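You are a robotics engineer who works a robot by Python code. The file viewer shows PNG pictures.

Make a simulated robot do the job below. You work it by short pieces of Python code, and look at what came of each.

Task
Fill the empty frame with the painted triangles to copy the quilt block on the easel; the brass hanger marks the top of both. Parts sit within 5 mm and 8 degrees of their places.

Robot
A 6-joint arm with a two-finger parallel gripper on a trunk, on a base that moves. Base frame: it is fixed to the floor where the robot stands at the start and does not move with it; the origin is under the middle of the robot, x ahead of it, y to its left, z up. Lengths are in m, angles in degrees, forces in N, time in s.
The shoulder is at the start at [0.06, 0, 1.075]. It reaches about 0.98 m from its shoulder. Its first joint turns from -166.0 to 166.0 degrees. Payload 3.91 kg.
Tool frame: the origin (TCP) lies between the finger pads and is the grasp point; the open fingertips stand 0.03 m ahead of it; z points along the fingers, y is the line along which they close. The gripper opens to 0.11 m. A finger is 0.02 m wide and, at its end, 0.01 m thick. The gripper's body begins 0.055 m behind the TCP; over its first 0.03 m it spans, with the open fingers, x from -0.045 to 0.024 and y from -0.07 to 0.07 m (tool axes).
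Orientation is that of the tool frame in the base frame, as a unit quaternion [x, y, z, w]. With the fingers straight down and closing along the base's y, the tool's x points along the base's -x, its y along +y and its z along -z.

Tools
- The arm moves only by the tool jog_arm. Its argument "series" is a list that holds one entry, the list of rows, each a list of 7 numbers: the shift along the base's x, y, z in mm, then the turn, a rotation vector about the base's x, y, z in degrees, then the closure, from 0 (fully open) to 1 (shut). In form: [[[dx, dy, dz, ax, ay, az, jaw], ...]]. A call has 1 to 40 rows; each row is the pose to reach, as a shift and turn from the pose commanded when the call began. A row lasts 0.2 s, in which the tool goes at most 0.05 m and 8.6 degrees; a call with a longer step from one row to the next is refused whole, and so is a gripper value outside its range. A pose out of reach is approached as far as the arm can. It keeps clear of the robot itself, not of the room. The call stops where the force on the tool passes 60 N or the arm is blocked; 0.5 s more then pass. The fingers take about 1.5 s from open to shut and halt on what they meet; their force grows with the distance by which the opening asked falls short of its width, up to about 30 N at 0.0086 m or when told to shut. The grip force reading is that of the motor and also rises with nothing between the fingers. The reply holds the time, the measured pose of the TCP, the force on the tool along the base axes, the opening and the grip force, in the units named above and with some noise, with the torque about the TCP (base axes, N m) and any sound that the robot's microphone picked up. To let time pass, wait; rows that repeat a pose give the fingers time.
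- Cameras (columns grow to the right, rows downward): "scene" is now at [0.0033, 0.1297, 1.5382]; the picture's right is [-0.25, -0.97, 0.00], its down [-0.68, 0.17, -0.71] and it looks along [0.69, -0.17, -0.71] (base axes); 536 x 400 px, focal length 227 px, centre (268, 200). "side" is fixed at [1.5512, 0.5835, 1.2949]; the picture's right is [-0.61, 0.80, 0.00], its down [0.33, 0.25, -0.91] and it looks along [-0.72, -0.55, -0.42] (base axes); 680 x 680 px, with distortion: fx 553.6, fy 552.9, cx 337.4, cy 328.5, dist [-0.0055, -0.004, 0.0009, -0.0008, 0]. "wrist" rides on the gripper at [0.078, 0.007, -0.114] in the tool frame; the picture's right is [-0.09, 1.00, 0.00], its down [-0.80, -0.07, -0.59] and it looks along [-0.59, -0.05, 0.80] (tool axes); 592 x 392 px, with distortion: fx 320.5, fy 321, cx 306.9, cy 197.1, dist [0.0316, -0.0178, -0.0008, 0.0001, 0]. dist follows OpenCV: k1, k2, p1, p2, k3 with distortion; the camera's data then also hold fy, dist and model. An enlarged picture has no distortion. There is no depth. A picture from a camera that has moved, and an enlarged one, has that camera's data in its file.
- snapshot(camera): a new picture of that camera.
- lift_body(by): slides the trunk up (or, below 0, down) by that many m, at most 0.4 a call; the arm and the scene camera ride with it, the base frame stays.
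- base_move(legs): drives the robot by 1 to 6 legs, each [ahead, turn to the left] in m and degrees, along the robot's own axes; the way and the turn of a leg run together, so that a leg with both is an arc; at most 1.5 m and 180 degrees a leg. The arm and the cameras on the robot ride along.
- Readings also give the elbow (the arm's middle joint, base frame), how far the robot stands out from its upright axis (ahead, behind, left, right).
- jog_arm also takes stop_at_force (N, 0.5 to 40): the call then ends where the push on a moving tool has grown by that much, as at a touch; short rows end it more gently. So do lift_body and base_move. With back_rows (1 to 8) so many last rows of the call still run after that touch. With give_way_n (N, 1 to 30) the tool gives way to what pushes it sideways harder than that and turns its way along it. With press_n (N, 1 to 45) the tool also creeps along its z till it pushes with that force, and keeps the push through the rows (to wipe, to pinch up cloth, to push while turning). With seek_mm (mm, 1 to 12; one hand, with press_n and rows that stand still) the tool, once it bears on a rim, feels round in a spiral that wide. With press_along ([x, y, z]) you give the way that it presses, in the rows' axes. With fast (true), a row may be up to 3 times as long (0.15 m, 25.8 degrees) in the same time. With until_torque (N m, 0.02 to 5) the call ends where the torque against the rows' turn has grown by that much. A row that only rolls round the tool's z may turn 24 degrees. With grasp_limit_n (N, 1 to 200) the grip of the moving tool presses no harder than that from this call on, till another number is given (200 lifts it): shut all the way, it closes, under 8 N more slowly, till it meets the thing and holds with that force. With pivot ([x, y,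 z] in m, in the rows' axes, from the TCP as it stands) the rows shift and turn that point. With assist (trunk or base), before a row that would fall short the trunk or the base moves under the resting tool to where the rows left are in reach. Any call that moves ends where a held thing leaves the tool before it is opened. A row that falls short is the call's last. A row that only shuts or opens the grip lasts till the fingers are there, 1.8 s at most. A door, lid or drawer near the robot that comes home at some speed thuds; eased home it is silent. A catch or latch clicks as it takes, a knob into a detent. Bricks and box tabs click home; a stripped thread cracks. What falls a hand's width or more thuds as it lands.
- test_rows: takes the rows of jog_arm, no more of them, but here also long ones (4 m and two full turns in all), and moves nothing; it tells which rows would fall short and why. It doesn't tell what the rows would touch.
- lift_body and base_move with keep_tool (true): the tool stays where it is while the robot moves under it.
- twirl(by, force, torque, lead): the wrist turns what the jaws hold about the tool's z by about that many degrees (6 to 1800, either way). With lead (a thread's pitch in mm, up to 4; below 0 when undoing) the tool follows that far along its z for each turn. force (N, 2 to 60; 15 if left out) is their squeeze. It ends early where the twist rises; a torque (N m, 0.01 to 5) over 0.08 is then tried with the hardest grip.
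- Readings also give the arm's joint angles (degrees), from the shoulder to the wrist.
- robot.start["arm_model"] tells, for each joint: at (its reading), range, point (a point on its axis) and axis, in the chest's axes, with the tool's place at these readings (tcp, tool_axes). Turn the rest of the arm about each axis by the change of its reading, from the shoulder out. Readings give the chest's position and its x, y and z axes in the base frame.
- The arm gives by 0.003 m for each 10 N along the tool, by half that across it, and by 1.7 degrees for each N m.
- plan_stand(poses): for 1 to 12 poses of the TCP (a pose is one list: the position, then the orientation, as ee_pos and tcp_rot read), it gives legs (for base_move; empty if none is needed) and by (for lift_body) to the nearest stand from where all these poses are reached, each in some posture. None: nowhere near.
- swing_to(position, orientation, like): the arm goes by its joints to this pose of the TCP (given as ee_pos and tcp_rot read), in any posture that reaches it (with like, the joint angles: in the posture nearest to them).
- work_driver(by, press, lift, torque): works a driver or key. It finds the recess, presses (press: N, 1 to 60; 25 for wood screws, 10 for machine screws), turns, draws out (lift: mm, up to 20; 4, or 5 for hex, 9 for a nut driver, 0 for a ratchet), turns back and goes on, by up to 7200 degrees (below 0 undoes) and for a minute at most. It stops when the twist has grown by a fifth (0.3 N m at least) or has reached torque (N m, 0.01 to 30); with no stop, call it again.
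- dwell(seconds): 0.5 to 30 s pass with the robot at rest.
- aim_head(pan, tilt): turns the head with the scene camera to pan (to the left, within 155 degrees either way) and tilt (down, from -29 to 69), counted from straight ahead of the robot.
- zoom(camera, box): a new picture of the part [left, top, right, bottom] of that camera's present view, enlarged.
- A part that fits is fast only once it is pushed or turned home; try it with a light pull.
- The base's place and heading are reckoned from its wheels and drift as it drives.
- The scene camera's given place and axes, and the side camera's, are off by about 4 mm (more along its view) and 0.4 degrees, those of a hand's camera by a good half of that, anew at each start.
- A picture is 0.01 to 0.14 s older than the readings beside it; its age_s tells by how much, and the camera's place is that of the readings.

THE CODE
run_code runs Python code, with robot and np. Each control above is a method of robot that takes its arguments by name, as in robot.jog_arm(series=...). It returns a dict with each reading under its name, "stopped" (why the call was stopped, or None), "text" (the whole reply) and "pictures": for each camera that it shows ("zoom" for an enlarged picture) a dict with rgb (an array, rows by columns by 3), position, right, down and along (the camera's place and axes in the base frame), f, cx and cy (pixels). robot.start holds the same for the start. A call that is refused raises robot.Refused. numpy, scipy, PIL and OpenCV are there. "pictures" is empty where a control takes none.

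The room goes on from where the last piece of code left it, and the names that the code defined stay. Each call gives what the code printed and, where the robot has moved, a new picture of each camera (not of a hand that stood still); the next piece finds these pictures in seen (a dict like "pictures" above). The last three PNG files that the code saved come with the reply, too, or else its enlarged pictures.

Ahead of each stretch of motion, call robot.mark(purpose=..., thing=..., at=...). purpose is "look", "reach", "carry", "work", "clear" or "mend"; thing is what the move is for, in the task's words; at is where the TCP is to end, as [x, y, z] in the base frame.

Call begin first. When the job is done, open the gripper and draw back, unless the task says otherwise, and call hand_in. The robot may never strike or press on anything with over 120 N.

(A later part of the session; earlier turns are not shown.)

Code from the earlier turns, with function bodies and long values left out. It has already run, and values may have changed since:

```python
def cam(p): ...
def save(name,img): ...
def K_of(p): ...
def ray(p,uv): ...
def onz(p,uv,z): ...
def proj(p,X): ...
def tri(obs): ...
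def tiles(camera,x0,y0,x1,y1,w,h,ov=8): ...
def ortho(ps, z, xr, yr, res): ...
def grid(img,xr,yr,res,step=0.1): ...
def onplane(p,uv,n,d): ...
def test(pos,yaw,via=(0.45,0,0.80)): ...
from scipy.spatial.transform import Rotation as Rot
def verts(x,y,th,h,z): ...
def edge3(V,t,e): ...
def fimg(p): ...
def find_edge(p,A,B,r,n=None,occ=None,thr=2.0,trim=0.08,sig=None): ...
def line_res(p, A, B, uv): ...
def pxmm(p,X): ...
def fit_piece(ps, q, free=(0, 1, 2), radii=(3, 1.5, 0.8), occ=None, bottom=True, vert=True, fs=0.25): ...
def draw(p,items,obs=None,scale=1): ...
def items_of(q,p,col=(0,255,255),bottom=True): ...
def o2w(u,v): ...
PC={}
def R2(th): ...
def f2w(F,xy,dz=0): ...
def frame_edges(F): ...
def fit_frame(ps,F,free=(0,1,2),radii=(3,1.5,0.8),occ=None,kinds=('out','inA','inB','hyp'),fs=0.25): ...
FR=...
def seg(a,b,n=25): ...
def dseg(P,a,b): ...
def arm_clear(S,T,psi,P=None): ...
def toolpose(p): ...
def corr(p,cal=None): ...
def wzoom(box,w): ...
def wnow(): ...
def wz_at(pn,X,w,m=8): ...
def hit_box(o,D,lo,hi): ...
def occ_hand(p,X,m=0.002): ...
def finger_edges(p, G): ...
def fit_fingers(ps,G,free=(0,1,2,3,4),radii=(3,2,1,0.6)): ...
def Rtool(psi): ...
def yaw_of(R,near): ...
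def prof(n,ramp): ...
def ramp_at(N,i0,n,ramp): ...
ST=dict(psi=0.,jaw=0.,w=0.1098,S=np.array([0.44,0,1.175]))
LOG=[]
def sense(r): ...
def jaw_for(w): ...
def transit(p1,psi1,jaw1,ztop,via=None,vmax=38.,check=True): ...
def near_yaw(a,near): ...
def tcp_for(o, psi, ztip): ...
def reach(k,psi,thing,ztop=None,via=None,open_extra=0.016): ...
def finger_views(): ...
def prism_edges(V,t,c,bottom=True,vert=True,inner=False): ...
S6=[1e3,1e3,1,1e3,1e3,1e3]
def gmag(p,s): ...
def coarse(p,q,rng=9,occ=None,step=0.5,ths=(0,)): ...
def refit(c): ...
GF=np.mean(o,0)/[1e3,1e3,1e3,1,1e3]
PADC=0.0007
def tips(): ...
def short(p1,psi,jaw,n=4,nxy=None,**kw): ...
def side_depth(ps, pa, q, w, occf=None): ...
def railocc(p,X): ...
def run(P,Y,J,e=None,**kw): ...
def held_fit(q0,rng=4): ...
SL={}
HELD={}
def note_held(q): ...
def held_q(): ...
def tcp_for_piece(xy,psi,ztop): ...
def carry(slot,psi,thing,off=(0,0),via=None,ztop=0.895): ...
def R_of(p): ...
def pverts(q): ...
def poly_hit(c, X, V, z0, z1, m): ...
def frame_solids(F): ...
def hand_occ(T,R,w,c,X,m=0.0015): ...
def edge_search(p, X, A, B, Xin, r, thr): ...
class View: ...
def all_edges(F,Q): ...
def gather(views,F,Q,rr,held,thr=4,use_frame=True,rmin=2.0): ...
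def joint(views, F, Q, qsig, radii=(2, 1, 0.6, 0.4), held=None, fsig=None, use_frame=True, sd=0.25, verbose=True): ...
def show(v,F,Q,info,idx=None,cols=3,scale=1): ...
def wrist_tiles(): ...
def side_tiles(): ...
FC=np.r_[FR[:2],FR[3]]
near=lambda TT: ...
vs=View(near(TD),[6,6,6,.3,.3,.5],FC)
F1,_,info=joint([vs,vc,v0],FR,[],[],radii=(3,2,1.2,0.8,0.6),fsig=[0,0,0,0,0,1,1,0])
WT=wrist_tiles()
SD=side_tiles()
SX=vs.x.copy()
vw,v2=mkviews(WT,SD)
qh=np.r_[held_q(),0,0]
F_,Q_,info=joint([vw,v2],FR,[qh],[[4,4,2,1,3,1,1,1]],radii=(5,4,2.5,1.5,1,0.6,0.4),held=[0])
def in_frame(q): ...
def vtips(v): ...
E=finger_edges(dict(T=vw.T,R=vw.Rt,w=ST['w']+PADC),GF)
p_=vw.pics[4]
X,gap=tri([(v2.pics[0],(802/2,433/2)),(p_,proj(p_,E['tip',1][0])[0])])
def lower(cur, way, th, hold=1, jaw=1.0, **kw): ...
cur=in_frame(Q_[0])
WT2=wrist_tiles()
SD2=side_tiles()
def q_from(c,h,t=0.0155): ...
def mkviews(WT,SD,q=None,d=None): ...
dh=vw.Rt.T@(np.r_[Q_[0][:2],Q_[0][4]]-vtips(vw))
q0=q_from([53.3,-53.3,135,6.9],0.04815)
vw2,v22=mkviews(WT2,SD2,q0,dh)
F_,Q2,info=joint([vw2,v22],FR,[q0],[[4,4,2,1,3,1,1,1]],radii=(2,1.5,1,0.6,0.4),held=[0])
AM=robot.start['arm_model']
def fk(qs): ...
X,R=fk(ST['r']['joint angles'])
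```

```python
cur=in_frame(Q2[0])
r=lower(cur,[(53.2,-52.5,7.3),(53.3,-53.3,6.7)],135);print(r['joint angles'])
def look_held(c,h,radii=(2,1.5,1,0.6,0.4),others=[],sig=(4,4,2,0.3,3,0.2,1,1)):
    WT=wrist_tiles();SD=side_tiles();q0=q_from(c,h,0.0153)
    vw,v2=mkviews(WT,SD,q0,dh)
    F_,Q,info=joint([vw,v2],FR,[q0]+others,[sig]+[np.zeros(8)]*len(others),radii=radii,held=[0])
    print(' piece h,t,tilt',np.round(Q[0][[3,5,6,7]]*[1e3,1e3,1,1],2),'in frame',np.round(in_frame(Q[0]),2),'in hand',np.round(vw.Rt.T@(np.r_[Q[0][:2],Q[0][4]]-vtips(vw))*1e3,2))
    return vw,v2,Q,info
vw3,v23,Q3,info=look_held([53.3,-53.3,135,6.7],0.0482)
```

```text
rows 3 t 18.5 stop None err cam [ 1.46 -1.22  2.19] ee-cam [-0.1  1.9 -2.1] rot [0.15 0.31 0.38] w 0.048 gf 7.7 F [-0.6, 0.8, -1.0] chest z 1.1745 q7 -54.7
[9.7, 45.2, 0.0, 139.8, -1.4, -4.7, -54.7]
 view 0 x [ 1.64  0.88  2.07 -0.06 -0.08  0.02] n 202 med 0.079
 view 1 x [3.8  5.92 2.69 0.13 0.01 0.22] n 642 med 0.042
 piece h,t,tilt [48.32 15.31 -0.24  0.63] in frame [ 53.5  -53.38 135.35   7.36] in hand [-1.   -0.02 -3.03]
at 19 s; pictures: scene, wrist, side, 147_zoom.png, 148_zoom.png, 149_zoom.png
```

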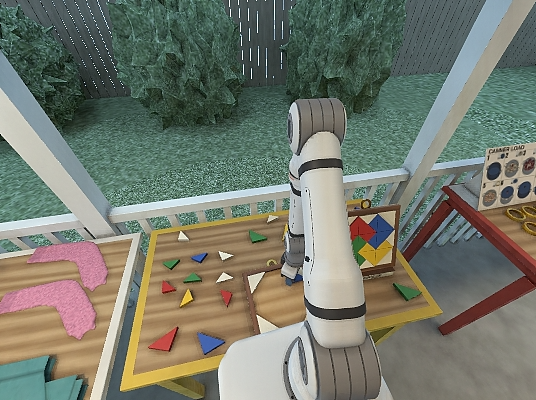

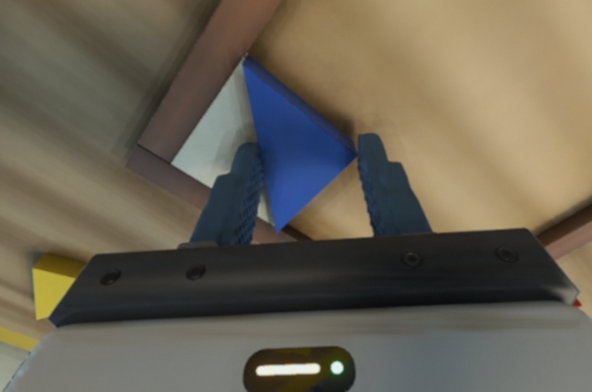

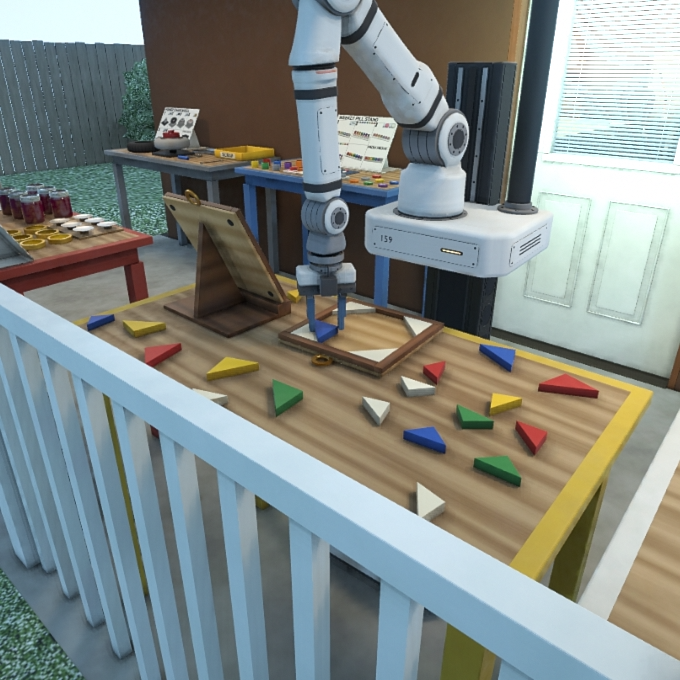

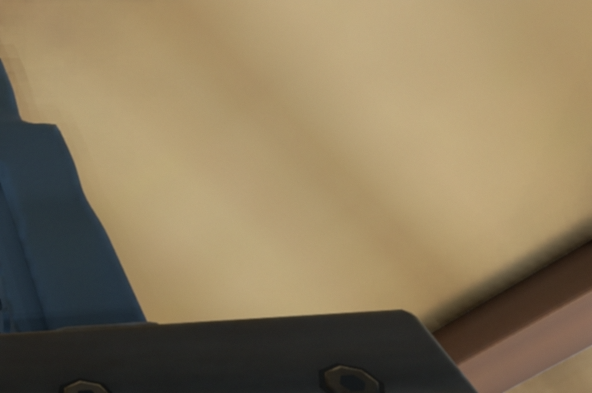

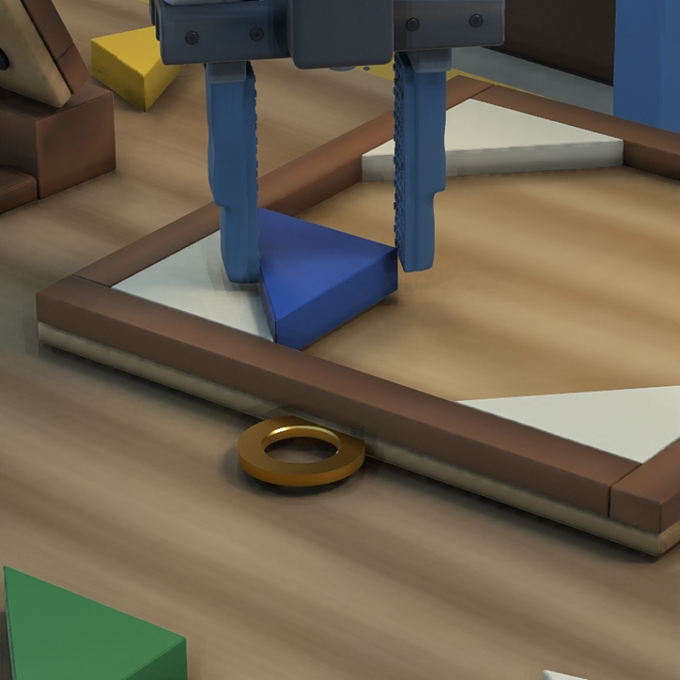

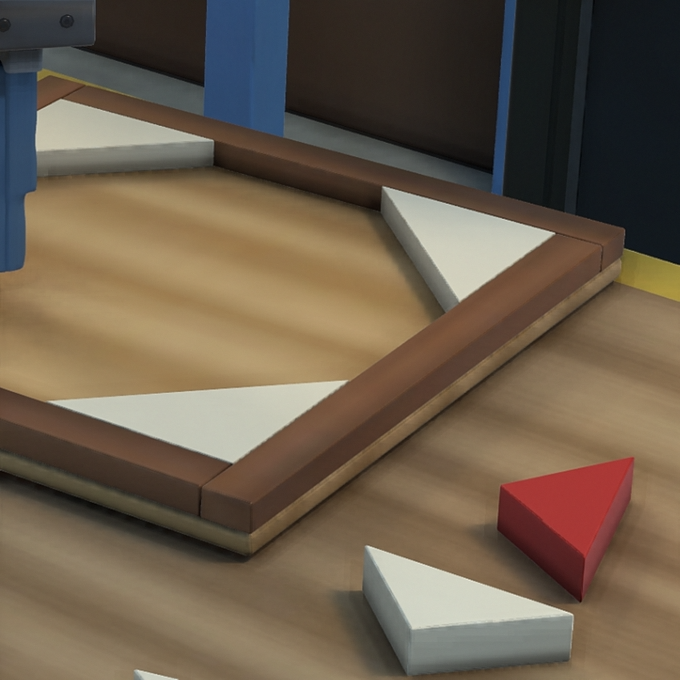

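```python
def release(h,thing,extra=0.010):
    robot.mark(purpose='clear',thing=thing,at=[round(float(v),4) for v in ST['T']])
    return run([ST['T'].copy()],[ST['psi']],[jaw_for(h+extra)])
vx=vw3.T.copy()
r=release(0.0482,'large blue triangle')
WT=wrist_tiles();SD=side_tiles();q0=Q3[0].copy();q0[4]=FR[3]+0.0055;q0[6:]=0
vw4,v24=mkviews(WT,SD);vw4.x[:3]=(vx-ST['T'])*1e3;vw4.x0=vw4.x.copy()
F_,Q4,info=joint([vw4,v24],FR,[q0],[[4,4,2,0.5,3,0.5,1,1]],radii=(2,1.5,1,0.6,0.4),held=[0])
print(np.round(Q4[0][[3,5,6,7]]*[1e3,1e3,1,1],2),in_frame(Q4[0]),'tips',in_frame(np.r_[vtips(vw4)[:2],0,0,vtips(vw4)[2]]))
save('a.png',show(vw4,FR,Q4,info));save('b.png',show(v24,FR,Q4,info,idx=[0],scale=2))
```

```text
rows 1 t 19.3 stop None err cam [-0.2   1.39 -2.74] ee-cam [0.1 0.5 0.3] rot [ 0.11  0.02 -0.02] w 0.0581 gf 0.1 F [0.3, -0.1, -0.5] chest z 1.1745 q7 -54.9
['mean force: [0.06, 0.33, 0.16]']
 view 0 x [ 1.65 -0.61  4.29 -0.03 -0.   -0.02] n 228 med 0.077
 view 1 x [3.77 5.93 2.68 0.13 0.01 0.21] n 652 med 0.044
[48.28 15.24 -0.29  0.24] [ 52.8315 -53.0635 135.3221   4.9361] tips [ 52.7357 -54.1868  -1.3599   3.8092]
at 19 s; pictures: scene, wrist, side, a.png, b.png
```

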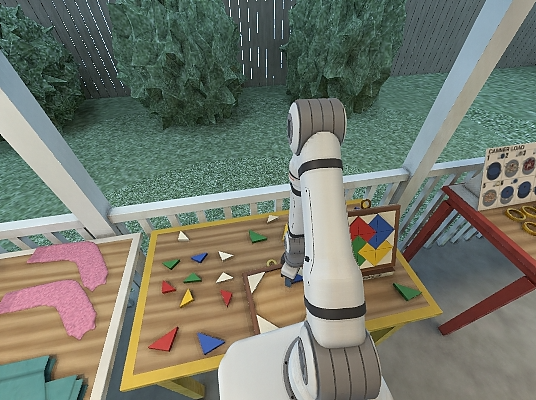

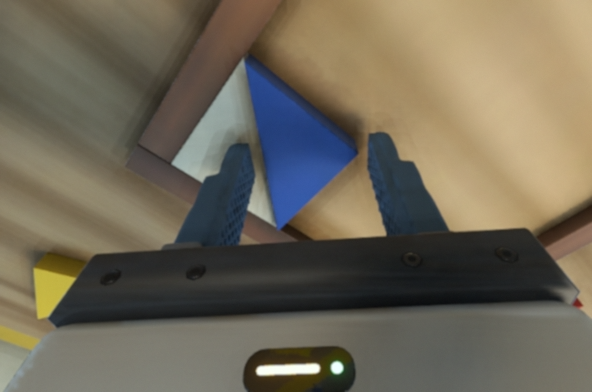

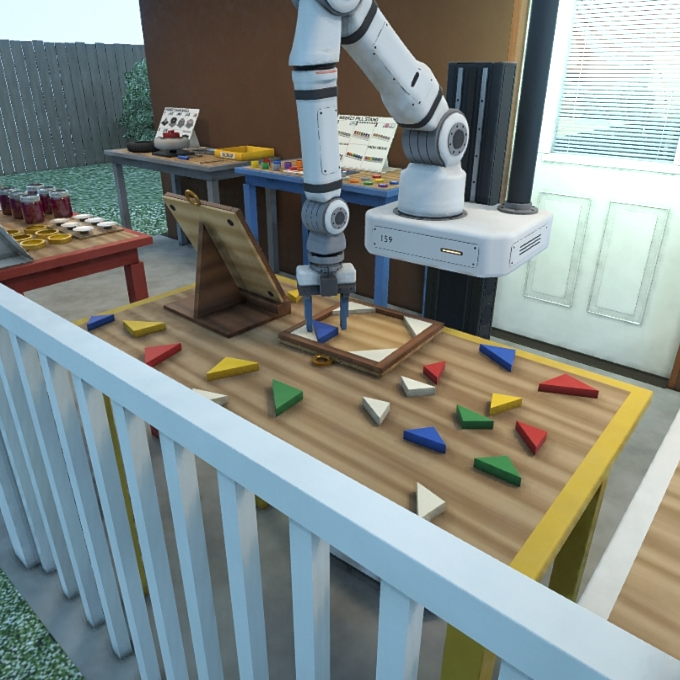

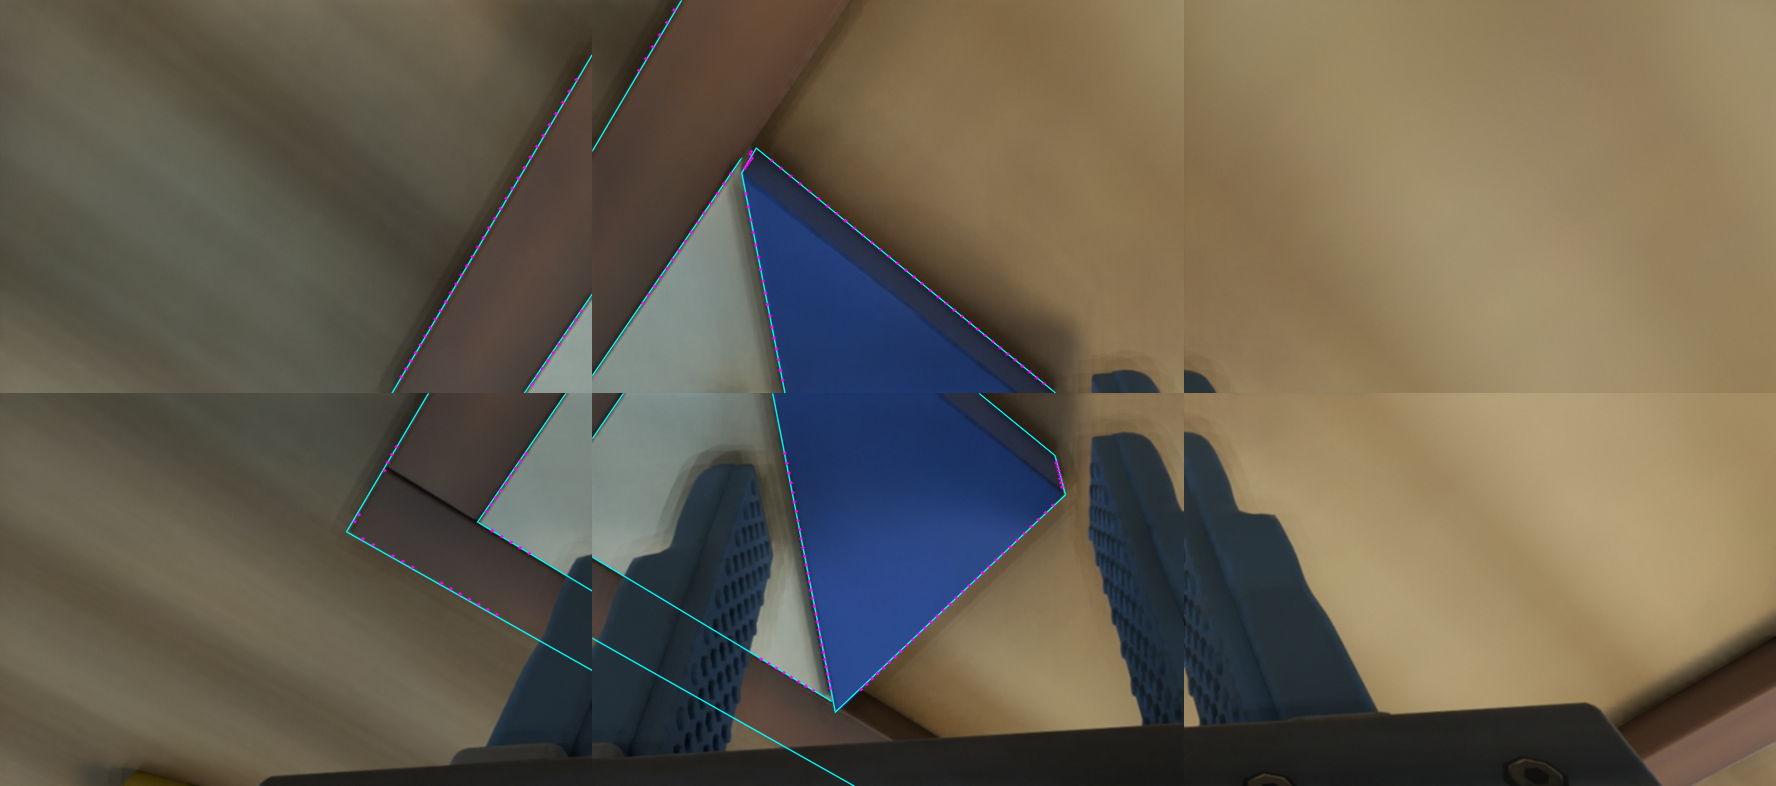

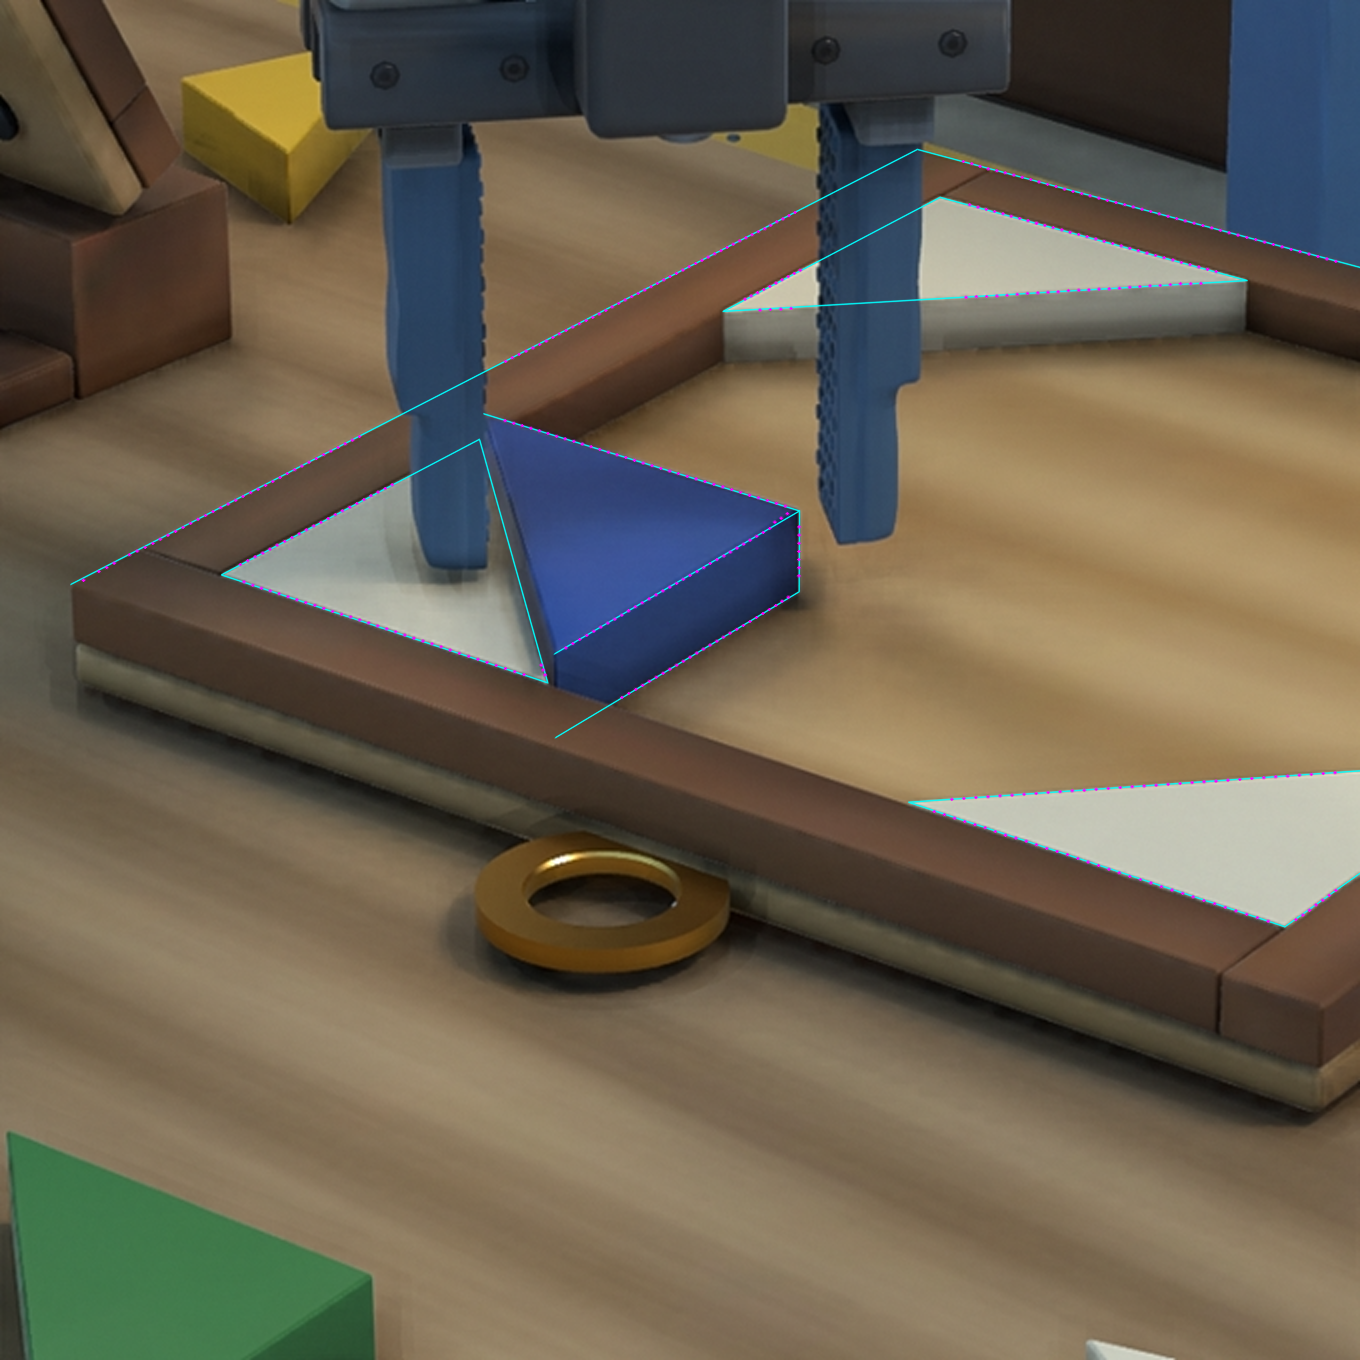

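```python
GF[:3]=np.array([-2.46,0.92,1.11])*1e-3
HL,HS,TH=0.0483,0.0338,0.0152
for k in PC:PC[k][3]=HL if k[1]=='L' else HS;PC[k][5]=TH;PC[k][4]=0.8135
PL={}
def keep(slot,q):
    q=np.array(q);q[3]=HL if SL[slot]['sz']=='L' else HS;q[4]=FR[3]+0.005;q[5]=TH;q[6:]=0;PL[slot]=q
keep('cornerR',Q4[0]);del PC['BL2']
OFFS=[(46.,np.array([2.2,-0.2,3.3]))]
def reach(k,psi,thing,ztop=None,via=None,open_extra=0.016):
    q=PC[k];psi=psi+((q[2]-90-psi+90)%180-90);p1=tcp_for(q,psi,q[4]+0.018)
    P,Y,J=transit(p1,psi,jaw_for(q[3]+open_extra),ztop or 0.892,via)
    robot.mark(purpose='reach',thing=thing,at=[round(float(v),4) for v in tcp_for(q,psi,q[4]-0.0045)])
    if len(P)>40:
        raise Exception('too long')
    return run(P,Y,J)
def pick_look(k,rng=9):
    q=PC[k];pn=ST['pn'];V=verts(*q[:5]);pa=wz_at(pn,np.vstack([V,V-[0,0,TH]]),ST['w'],m=18)
    qc=coarse(pa,q,rng=rng,occ=occ_hand)
    q1,info,obs=fit_piece([pa],qc,radii=(1.5,1.0),occ=occ_hand)
    q1,info,obs=fit_piece([pa],q1,free=(0,1,2,4),radii=(1.2,0.8,0.5),occ=occ_hand)
    d=Rtool(ST['psi']).T@(np.r_[q1[:2],q1[4]]-tips())
    print(k,'seen',np.round(q1*S6,2),info,'moved',np.round((q1-q)[[0,1,2,4]]*[1e3,1e3,1,1e3],1),'from tips',np.round(d*1e3,1))
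    save('pick.png',draw(pa,items_of(q1,pa),obs,1))
    ok=info[0]<0.08 and info[1]>55 and abs(q1[4]-q[4])<0.004
    return q1,ok
r=reach('W1',32,'small white triangle')
qg,ok=pick_look('W1');print(ok)
```

```text
path 20 {'d': 0.325, 'fore': 0.121, 'wrist': 0.104, 'hand': 0.079} dmax 0.72 q7 [-56.  -1.] step 0.037
rows 20 t 23.7 stop None err cam [-0.5  -2.04  1.59] ee-cam [ 0.4  2.3 -0.9] rot [0.19 0.18 0.07] w 0.0504 gf 0.0 F [-0.1, -1.1, 0.0] chest z 1.1745 q7 -1.5
W1 seen [1054.91  357.22  121.36   33.8   814.89   15.2 ] (0.021, 105) moved [-1.2 -4.4 -0.1  1.4] from tips [ 1.8 -1.8 18.2]
True
at 24 s; pictures: scene, wrist, side, pick.png
```

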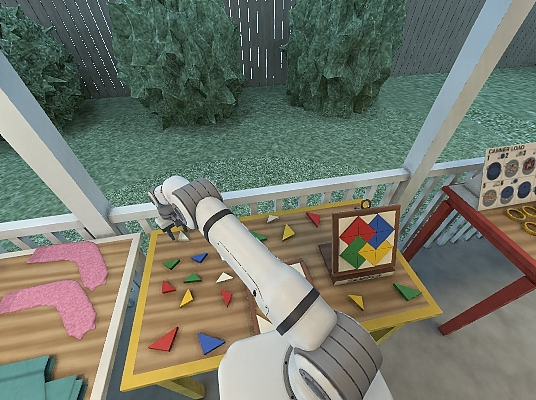

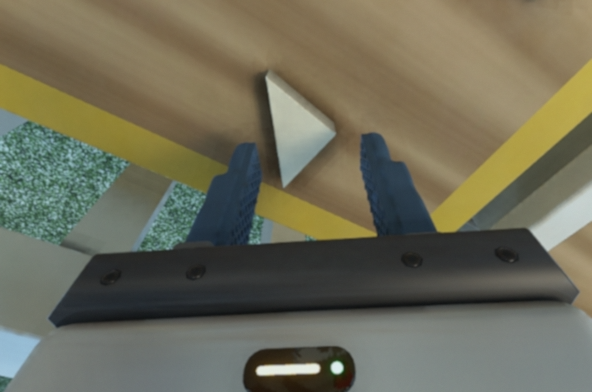

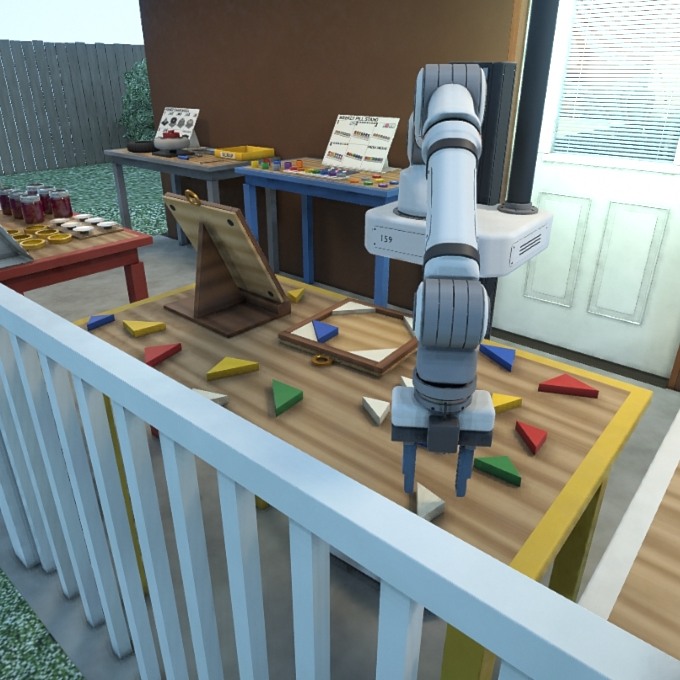

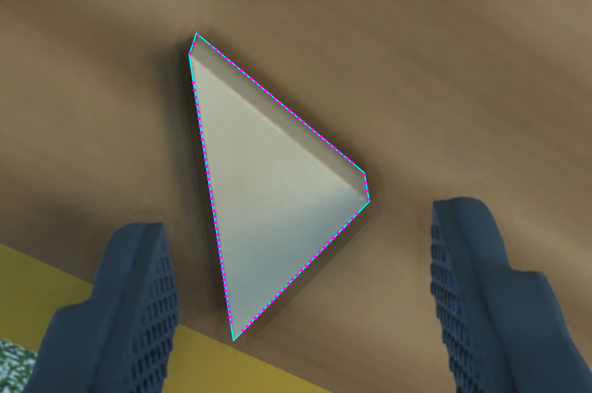

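```python
for k in PC:PC[k][:2]+=[-0.0015,-0.004]
def side_at(X,half=57):
    u,v=proj(robot.start['pictures']['side'],X)[0];u=int(np.clip(u,half,679-half));v=int(np.clip(v,half,679-half))
    return robot.zoom(camera='side',box=[u-half+1,v-half+1,u+half,v+half])['pictures']['zoom']
def grasp(k,qg,g=0.0046,force=8):
    psi=ST['psi']+((qg[2]-90-ST['psi']+90)%180-90);p1=tcp_for(qg,psi,qg[4]-g);p0=ST['T']
    u=np.r_[prof(4,2),1,1];v=np.r_[ramp_at(4,0,3,1.5),1,1]
    P=np.c_[p0[:2]+v[:,None]*(p1[:2]-p0[:2]),p0[2]+u*(p1[2]-p0[2])];j0=ST['jaw'];j1=jaw_for(qg[3]+0.008)
    r=run(P,ST['psi']+v*(psi-ST['psi']),[j0,j0,j0,(j0+j1)/2,j1,1.0],grasp_limit_n=force)
    X=tips();q,pa,obs=held_fit(np.r_[X[:2],qg[2],qg[3],X[2]+g,TH],rng=3);note_held(q)
    save('held.png',draw(pa,items_of(q,pa),obs,1))
    ok=abs(r['gripper_width']-qg[3])<0.0015 and 0.003<-HELD['d'][2]<0.0065
    return r,ok
r,ok=grasp('W1',qg);print(ok)
save('b.png',side_at(tips())['rgb'])
```

```text
rows 6 t 26.3 stop None err cam [ 0.43  0.06 -0.16] ee-cam [ 0.2  2.3 -0.6] rot [ 0.1   0.1  -0.28] w 0.0335 gf 8.2 F [-0.1, -1.2, 0.2] chest z 1.1745 q7 -1.2
['mean force: [-0.12, -0.1, 0.49]']
piece [1054.4076  356.7688  121.1525   33.8     815.607    15.2   ] (0.023, 89) in hand (tool x,y,z) [ 1.05 -0.01 -5.47] ang 0.07
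True
at 26 s; pictures: scene, wrist, side, held.png, b.png
```

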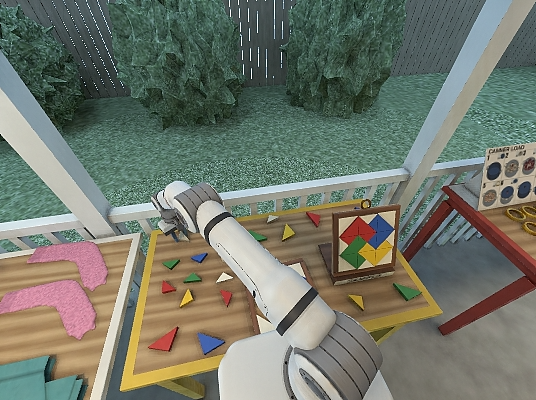

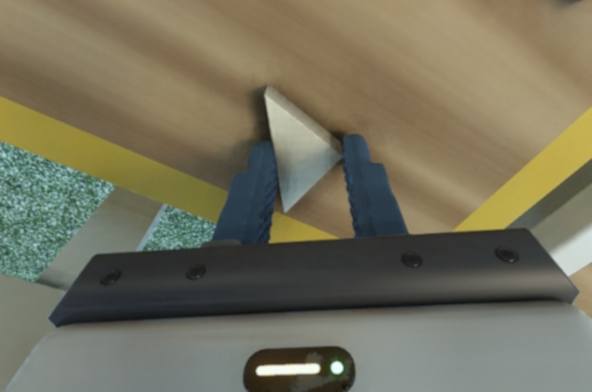

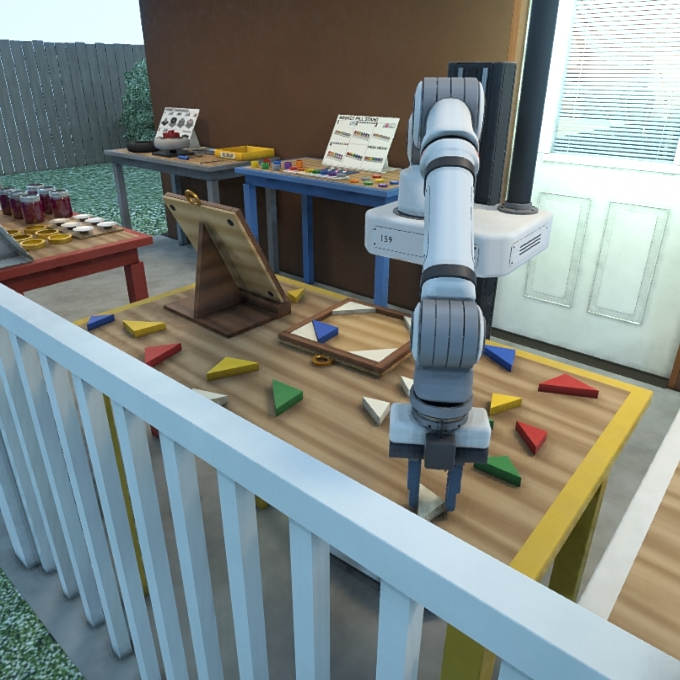

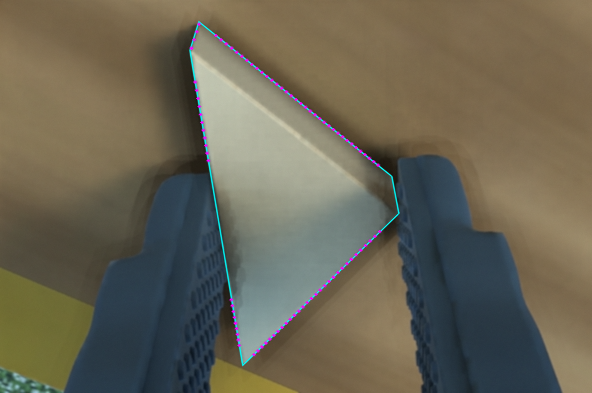

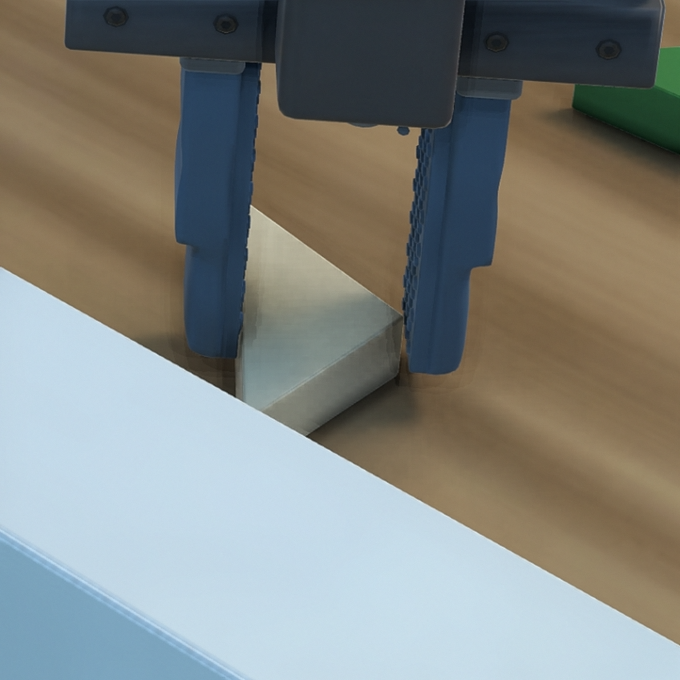

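```python
DES={'corner':(53.1,53.1),'white':(88.1,0),'small':(71.1,-18.3),'edge':(53.7,18.0),'mid':(18.8,0)}
for k,s in SL.items():s['des']=R2(-90*'TRBL'.index(k[-1]))@np.array(DES[k[:-1]])
def poly(c,h):return verts(c[0],c[1],c[2],h*1e3,0)[:,:2]
def sep(A,B):
    best=-1e9
    for P,Q in((A,B),(B,A)):
        for i in range(len(P)):
            d=P[(i+1)%len(P)]-P[i];n=np.array([d[1],-d[0]])/np.linalg.norm(d);best=max(best,((Q-P[i])@n).min())
    return best
def obstacles():
    O={k:(poly(in_frame(q),q[3]),5.) for k,q in PL.items()};a=105.7
    for i in range(4):
        R=R2(90*i);O['rim%d'%i]=(np.array([(a,-124),(124,-124),(124,124),(a,124)])@R.T,0.);O['wc%d'%i]=(np.array([(a,141.4-a),(a,a),(141.4-a,a)])@R.T,0.)
    return O
def gaps(c,h,lim=5):
    A=poly(c,h);return {k:round(float(g),2) for k,(B,z) in obstacles().items() for g in[sep(A,B)] if g<lim}
def plan_slot(slot,g,shift=0.5,want=2.0):
    s=SL[slot];h=HL if s['sz']=='L' else HS;th=s['th'];u=R2(th)@[1,0];aim=s['des']-shift*u
    O={k:v for k,v in obstacles().items() if sep(poly([*aim,th],h),v[0])<9}
    d=np.arange(-4,4.01,0.1);D=np.stack(np.meshgrid(d,d),-1).reshape(-1,2);A=poly([*aim,th],h);G=np.full(len(D),99.)
    for B,z in O.values():
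        b=np.full(len(D),-99.)
        for P,Q,sg in((A,B,-1),(B,A,1)):
            for i in range(len(P)):
                e=P[(i+1)%len(P)]-P[i];n=np.array([e[1],-e[0]])/np.linalg.norm(e);b=np.maximum(b,((Q-P[i])@n).min()+sg*D@n)
        G=np.minimum(G,b)
    n=np.linalg.norm(D,axis=1);tgt=aim+D[np.argmax(np.minimum(G,0.35)*20-n)];i=np.argmax(np.minimum(G,want)*6-n);ent=aim+D[i]
    surf=-10;v=np.array([-u[1],u[0]])
    for sg in(1,-1):
        Fp=np.array([tgt+sg*(u*a+v*b) for a,b in((h*500-1,-12),(h*500+17,-12),(h*500+17,12),(h*500-1,12))])
        for B,z in obstacles().values():
            if sep(Fp,B)<0.5:surf=max(surf,z)
    zr=max(5.6,surf+g+1.0)
    print(slot,'target',np.round(tgt,2),gaps([*tgt,th],h),'entry',np.round(ent,2),'clear',round(G[i],2),'release top',round(zr,1))
    return dict(slot=slot,tgt=tgt,ent=ent,th=th,zr=zr,h=h,clear=G[i])
def offs_at(psi):
    if len(OFFS)<4:return np.mean([o for p,o in OFFS],0)
    A=np.array([[[1,0,c,-s],[0,1,s,c]] for p,o in OFFS for c,s in[(np.cos(np.radians(p)),np.sin(np.radians(p)))]]).reshape(-1,4);b=np.array([o[:2] for p,o in OFFS]).ravel()
    x=np.linalg.solve(A.T@A+np.diag([0.01,0.01,0.3,0.3]),A.T@b);return np.r_[x[:2]+R2(psi)@x[2:],np.mean([o[2] for p,o in OFFS])]
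def carry(slot,psi,thing,via=None,ztop=0.893,top=26,hold=2):
    global PLAN
    PLAN=plan_slot(slot,-HELD['d'][2]*1e3);psi=near_yaw(PLAN['th']+FR[2]-HELD['a'],psi);o=offs_at(psi)*1e-3
    P,Y,J=transit(tcp_for_piece(f2w(FR,PLAN['ent']*1e-3)[0,:2],psi,FR[3]+top*1e-3)-o,psi,1.0,ztop,via)
    P=np.vstack([P]+[P[-1]]*hold);Y=np.r_[Y,[Y[-1]]*hold];J=np.ones(len(Y))
    robot.mark(purpose='carry',thing=thing,at=[round(float(v),4) for v in tcp_for_piece(f2w(FR,PLAN['tgt']*1e-3)[0,:2],psi,FR[3]+PLAN['zr']*1e-3)-o])
    r=run(P,Y,J);print(r['joint angles']);return r
def look(c=None,radii=None,held=True,pics=True,free_others=0.0):
    # measures the piece in (or just under) the hand against the frame; c is where it is expected
    global CUR,LK
    WT=wrist_tiles();SD=side_tiles();h=HELD['h']
    vw=View(WT,[2,2,2,.3,.3,.4],tips(),hand=True);v2=View(SD,[.5,.5,.3,.03,.03,.1],FC);v2.x=SX.copy();v2.x0=SX.copy()
    if c is None:
        vw.x[:3]=offs_at(ST['psi']);q0=np.r_[held_q(),0,0];q0[[0,1,4]]+=vw.x[:3]*1e-3;radii=radii or(4,3,2,1.3,0.8,0.5,0.4)
    else:
        q0=q_from(c,h,TH);radii=radii or(2,1.3,0.8,0.5,0.4)
        vw.x[:3]=(np.r_[q0[:2],q0[4]]-tips()-Rtool(ST['psi'])@HELD['d'])*1e3 if held else (LK['T']-ST['T'])*1e3
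    vw.x0=vw.x.copy();ks=list(PL);fo=free_others
    F_,Q,info=joint([vw,v2],FR,[q0]+[PL[k] for k in ks],[[4,4,2,0.15,3,0.1,1.5,1.5]]+[[fo,fo,fo,0,0,0,0,0]]*len(ks),radii=radii,held=[0])
    CUR=in_frame(Q[0]);CUR[2]=near_yaw(CUR[2],PLAN['th']);d=vw.Rt.T@(np.r_[Q[0][:2],Q[0][4]]-vtips(vw))*1e3
    LK=dict(vw=vw,v2=v2,Q=Q,info=info,T=vw.T.copy(),ks=ks,d=d,tipz=(vtips(vw)[2]-FR[3])*1e3)
    n0=[int(((info['oj']==0)&(info['vi']==k)).sum()) for k in(0,1)];se=info['se'][info['nv']+8:][[0,1,2,4]]
    print(' at',np.round(CUR,2),'se',np.round(se,2),'n',n0,'h',round(Q[0][3]*1e3,2),'tilt',np.round(Q[0][6:],2),'in hand',np.round(d,2),'tips z',round(LK['tipz'],2),'gaps',gaps(CUR,h))
    if c is None:OFFS.append((ST['psi'],vw.x[:3].copy()))
    if pics:save('a.png',show(vw,FR,Q,info));save('b.png',show(v2,FR,Q,info,cols=2))
r=carry('whiteT',91,'small white triangle')
look()
```

```text
whiteT target [88.4  0. ] {'cornerR': 2.29, 'rim0': 0.4, 'wc0': 1.63, 'wc3': 1.63} entry [86.8  0.1] clear 2.0 release top 6.5
path 18 {'d': 0.355, 'fore': 0.168, 'wrist': 0.151, 'hand': 0.097} dmax 0.719 q7 [-90.  -1.] step 0.037
rows 20 t 30.4 stop None err cam [ 0.04  1.87 -0.24] ee-cam [ 0.6 -0.1 -1. ] rot [-0.    0.05  0.11] w 0.0335 gf 7.9 F [-0.2, 0.9, -0.9] chest z 1.1745 q7 -87.5
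['mean force: [-0.09, 0.07, 0.05]']
[-0.8, 42.6, 0.0, 136.2, -2.9, 1.3, -87.5]
 view 0 x [ 3.67 -0.42  2.22  0.09 -0.11 -0.  ] n 197 med 0.058
 view 1 x [3.67 5.92 2.64 0.13 0.01 0.21] n 638 med 0.05
 at [ 88.32   1.87 180.18  24.44] se [0.18 0.19 0.31 0.23] n [67, 74] h 33.83 tilt [-0.03  0.07] in hand [ 0.88 -0.01 -5.23] tips z 19.21 gaps {'cornerR': 3.82, 'rim0': 0.37, 'wc0': 0.4, 'wc3': 2.97}
at 30 s; pictures: scene, wrist, side, a.png, b.png
```

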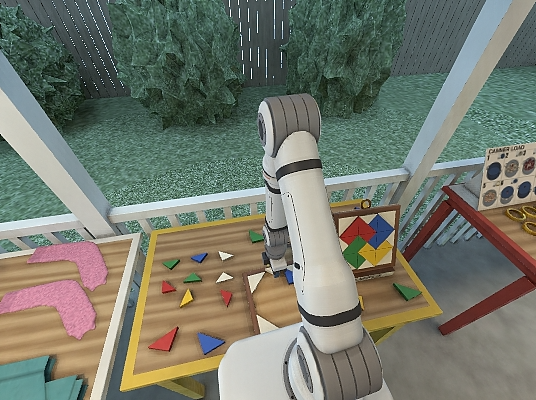

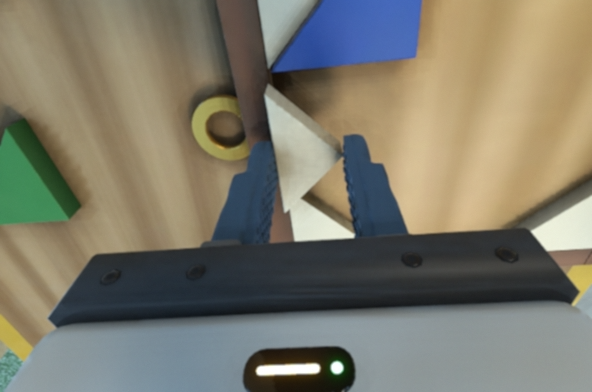

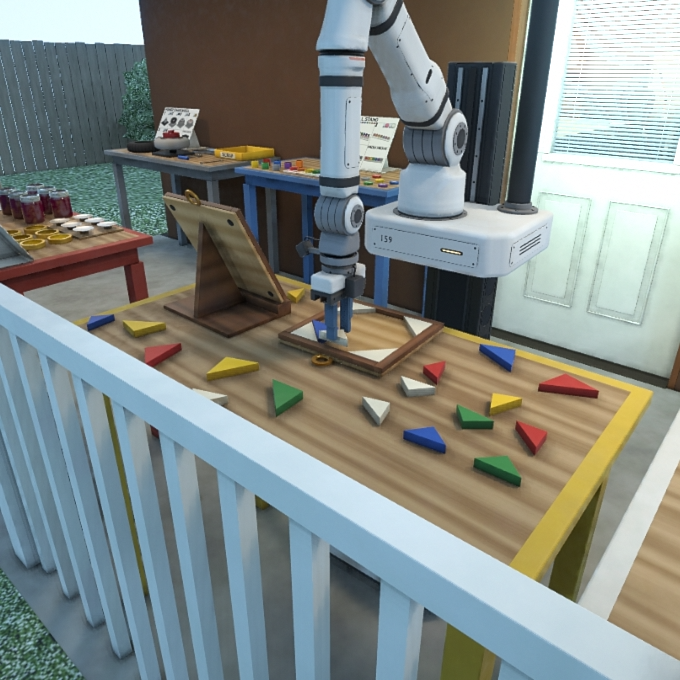

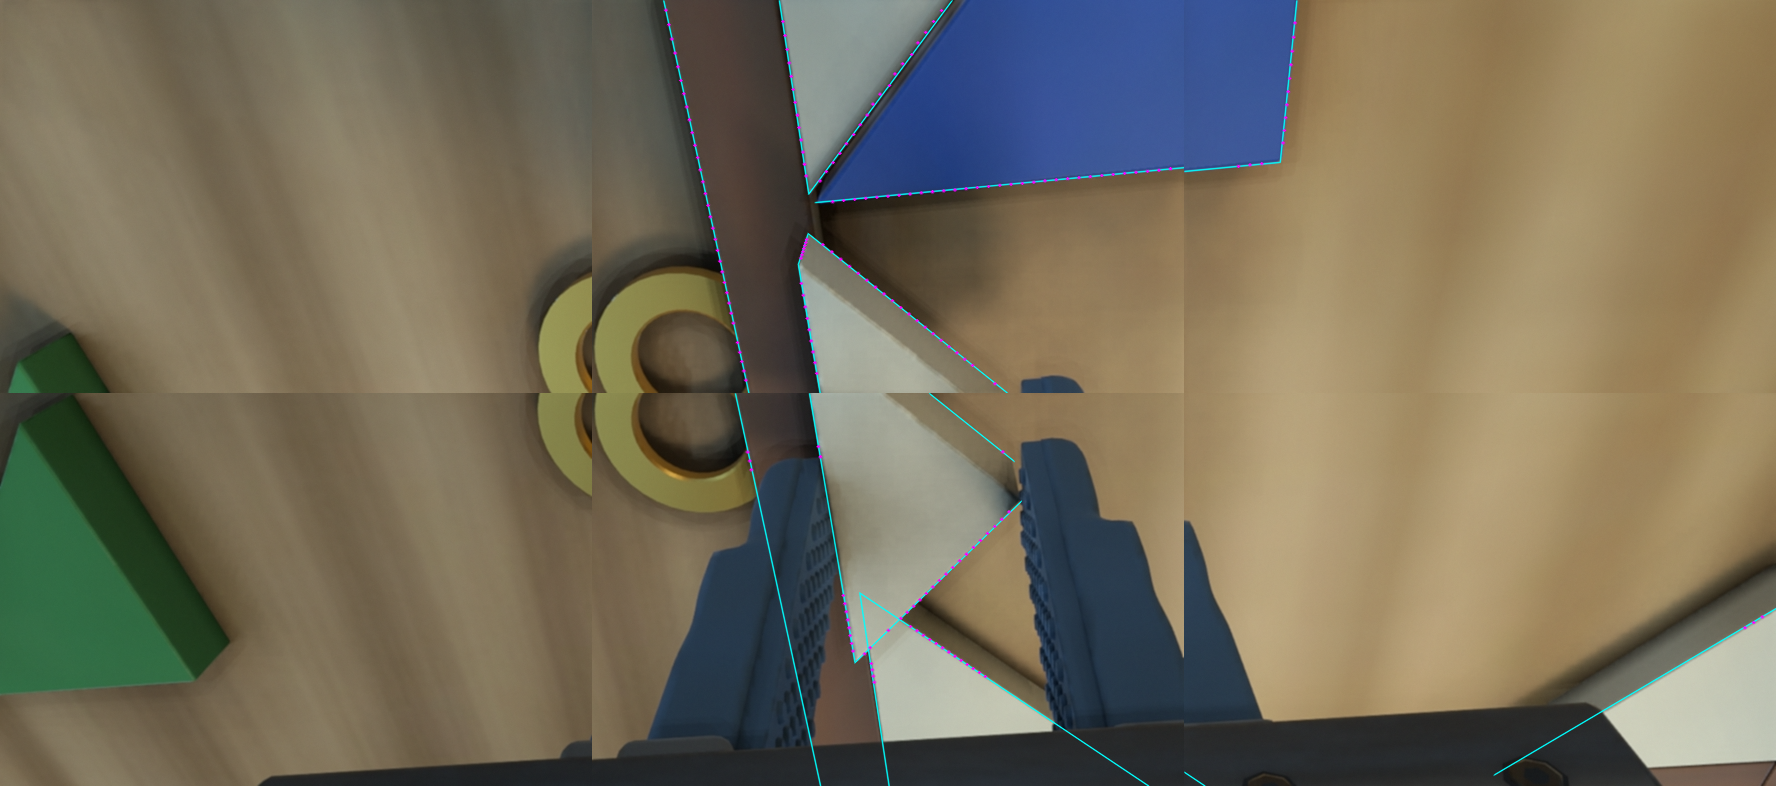

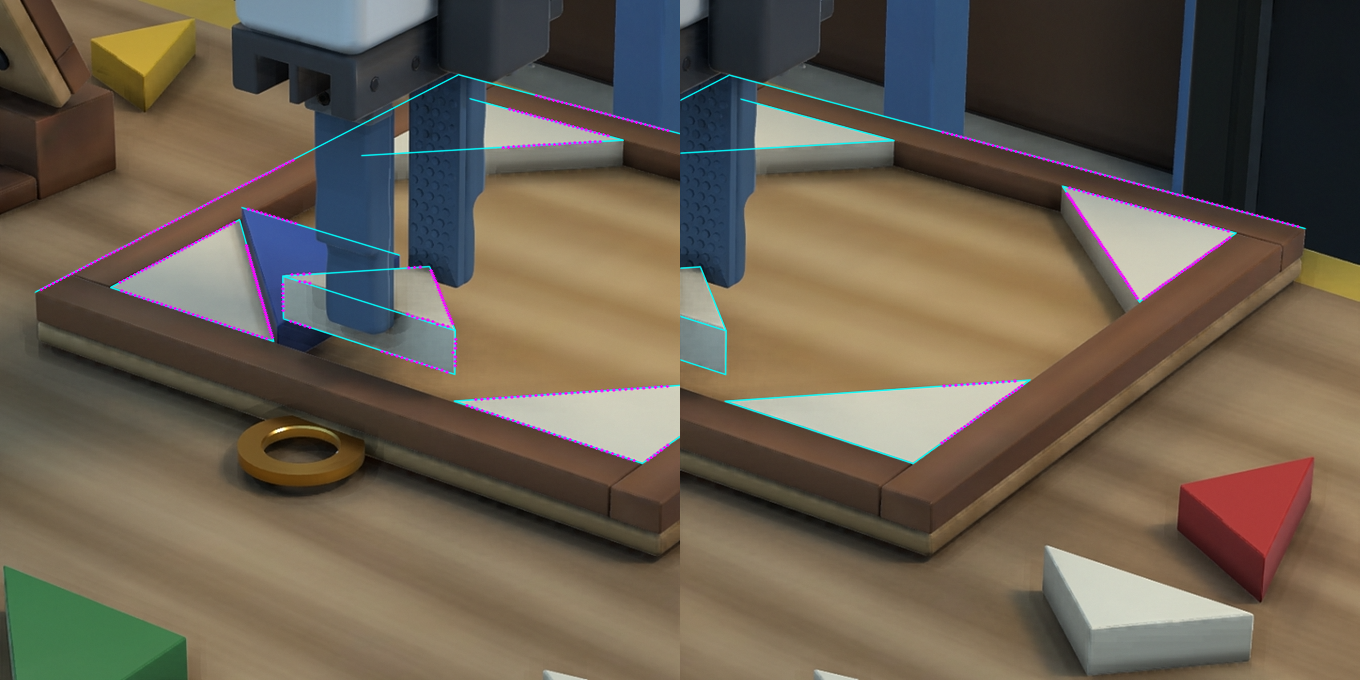

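```python
def to_mouth(top):
    e=PLAN['ent'];c=CUR;z=c[3]
    way=[(*(c[:2]+(e-c[:2])*0.6),z+(top-z)*0.25),(*e,z+(top-z)*0.7),(*e,top)]
    r=lower(CUR,way,PLAN['th']);print(r['joint angles']);look([*e,PLAN['th'],top],pics=False)
to_mouth(17)
```

```text
rows 4 t 31.3 stop None err cam [ 0.67 -1.11 -1.23] ee-cam [-0.7  1.6 -0.1] rot [-0.06 -0.03  0.08] w 0.0335 gf 8.1 F [-0.7, 0.0, 0.8] chest z 1.1744 q7 -86.4
[-0.4, 43.8, 0.0, 136.0, -4.4, 0.2, -86.4]
 view 0 x [ 3.34  0.32  3.32  0.1  -0.03  0.03] n 193 med 0.048
 view 1 x [3.68 5.92 2.64 0.14 0.01 0.21] n 621 med 0.047
 at [ 87.17  -0.41 180.11  17.01] se [0.18 0.19 0.3  0.23] n [68, 74] h 33.81 tilt [-0.02  0.06] in hand [ 0.98 -0.   -5.38] tips z 11.63 gaps {'cornerR': 1.52, 'rim0': 1.57, 'wc0': 2.81, 'wc3': 2.19}
at 31 s; pictures: scene, wrist, side, 189_zoom.png, 190_zoom.png, 191_zoom.png
```

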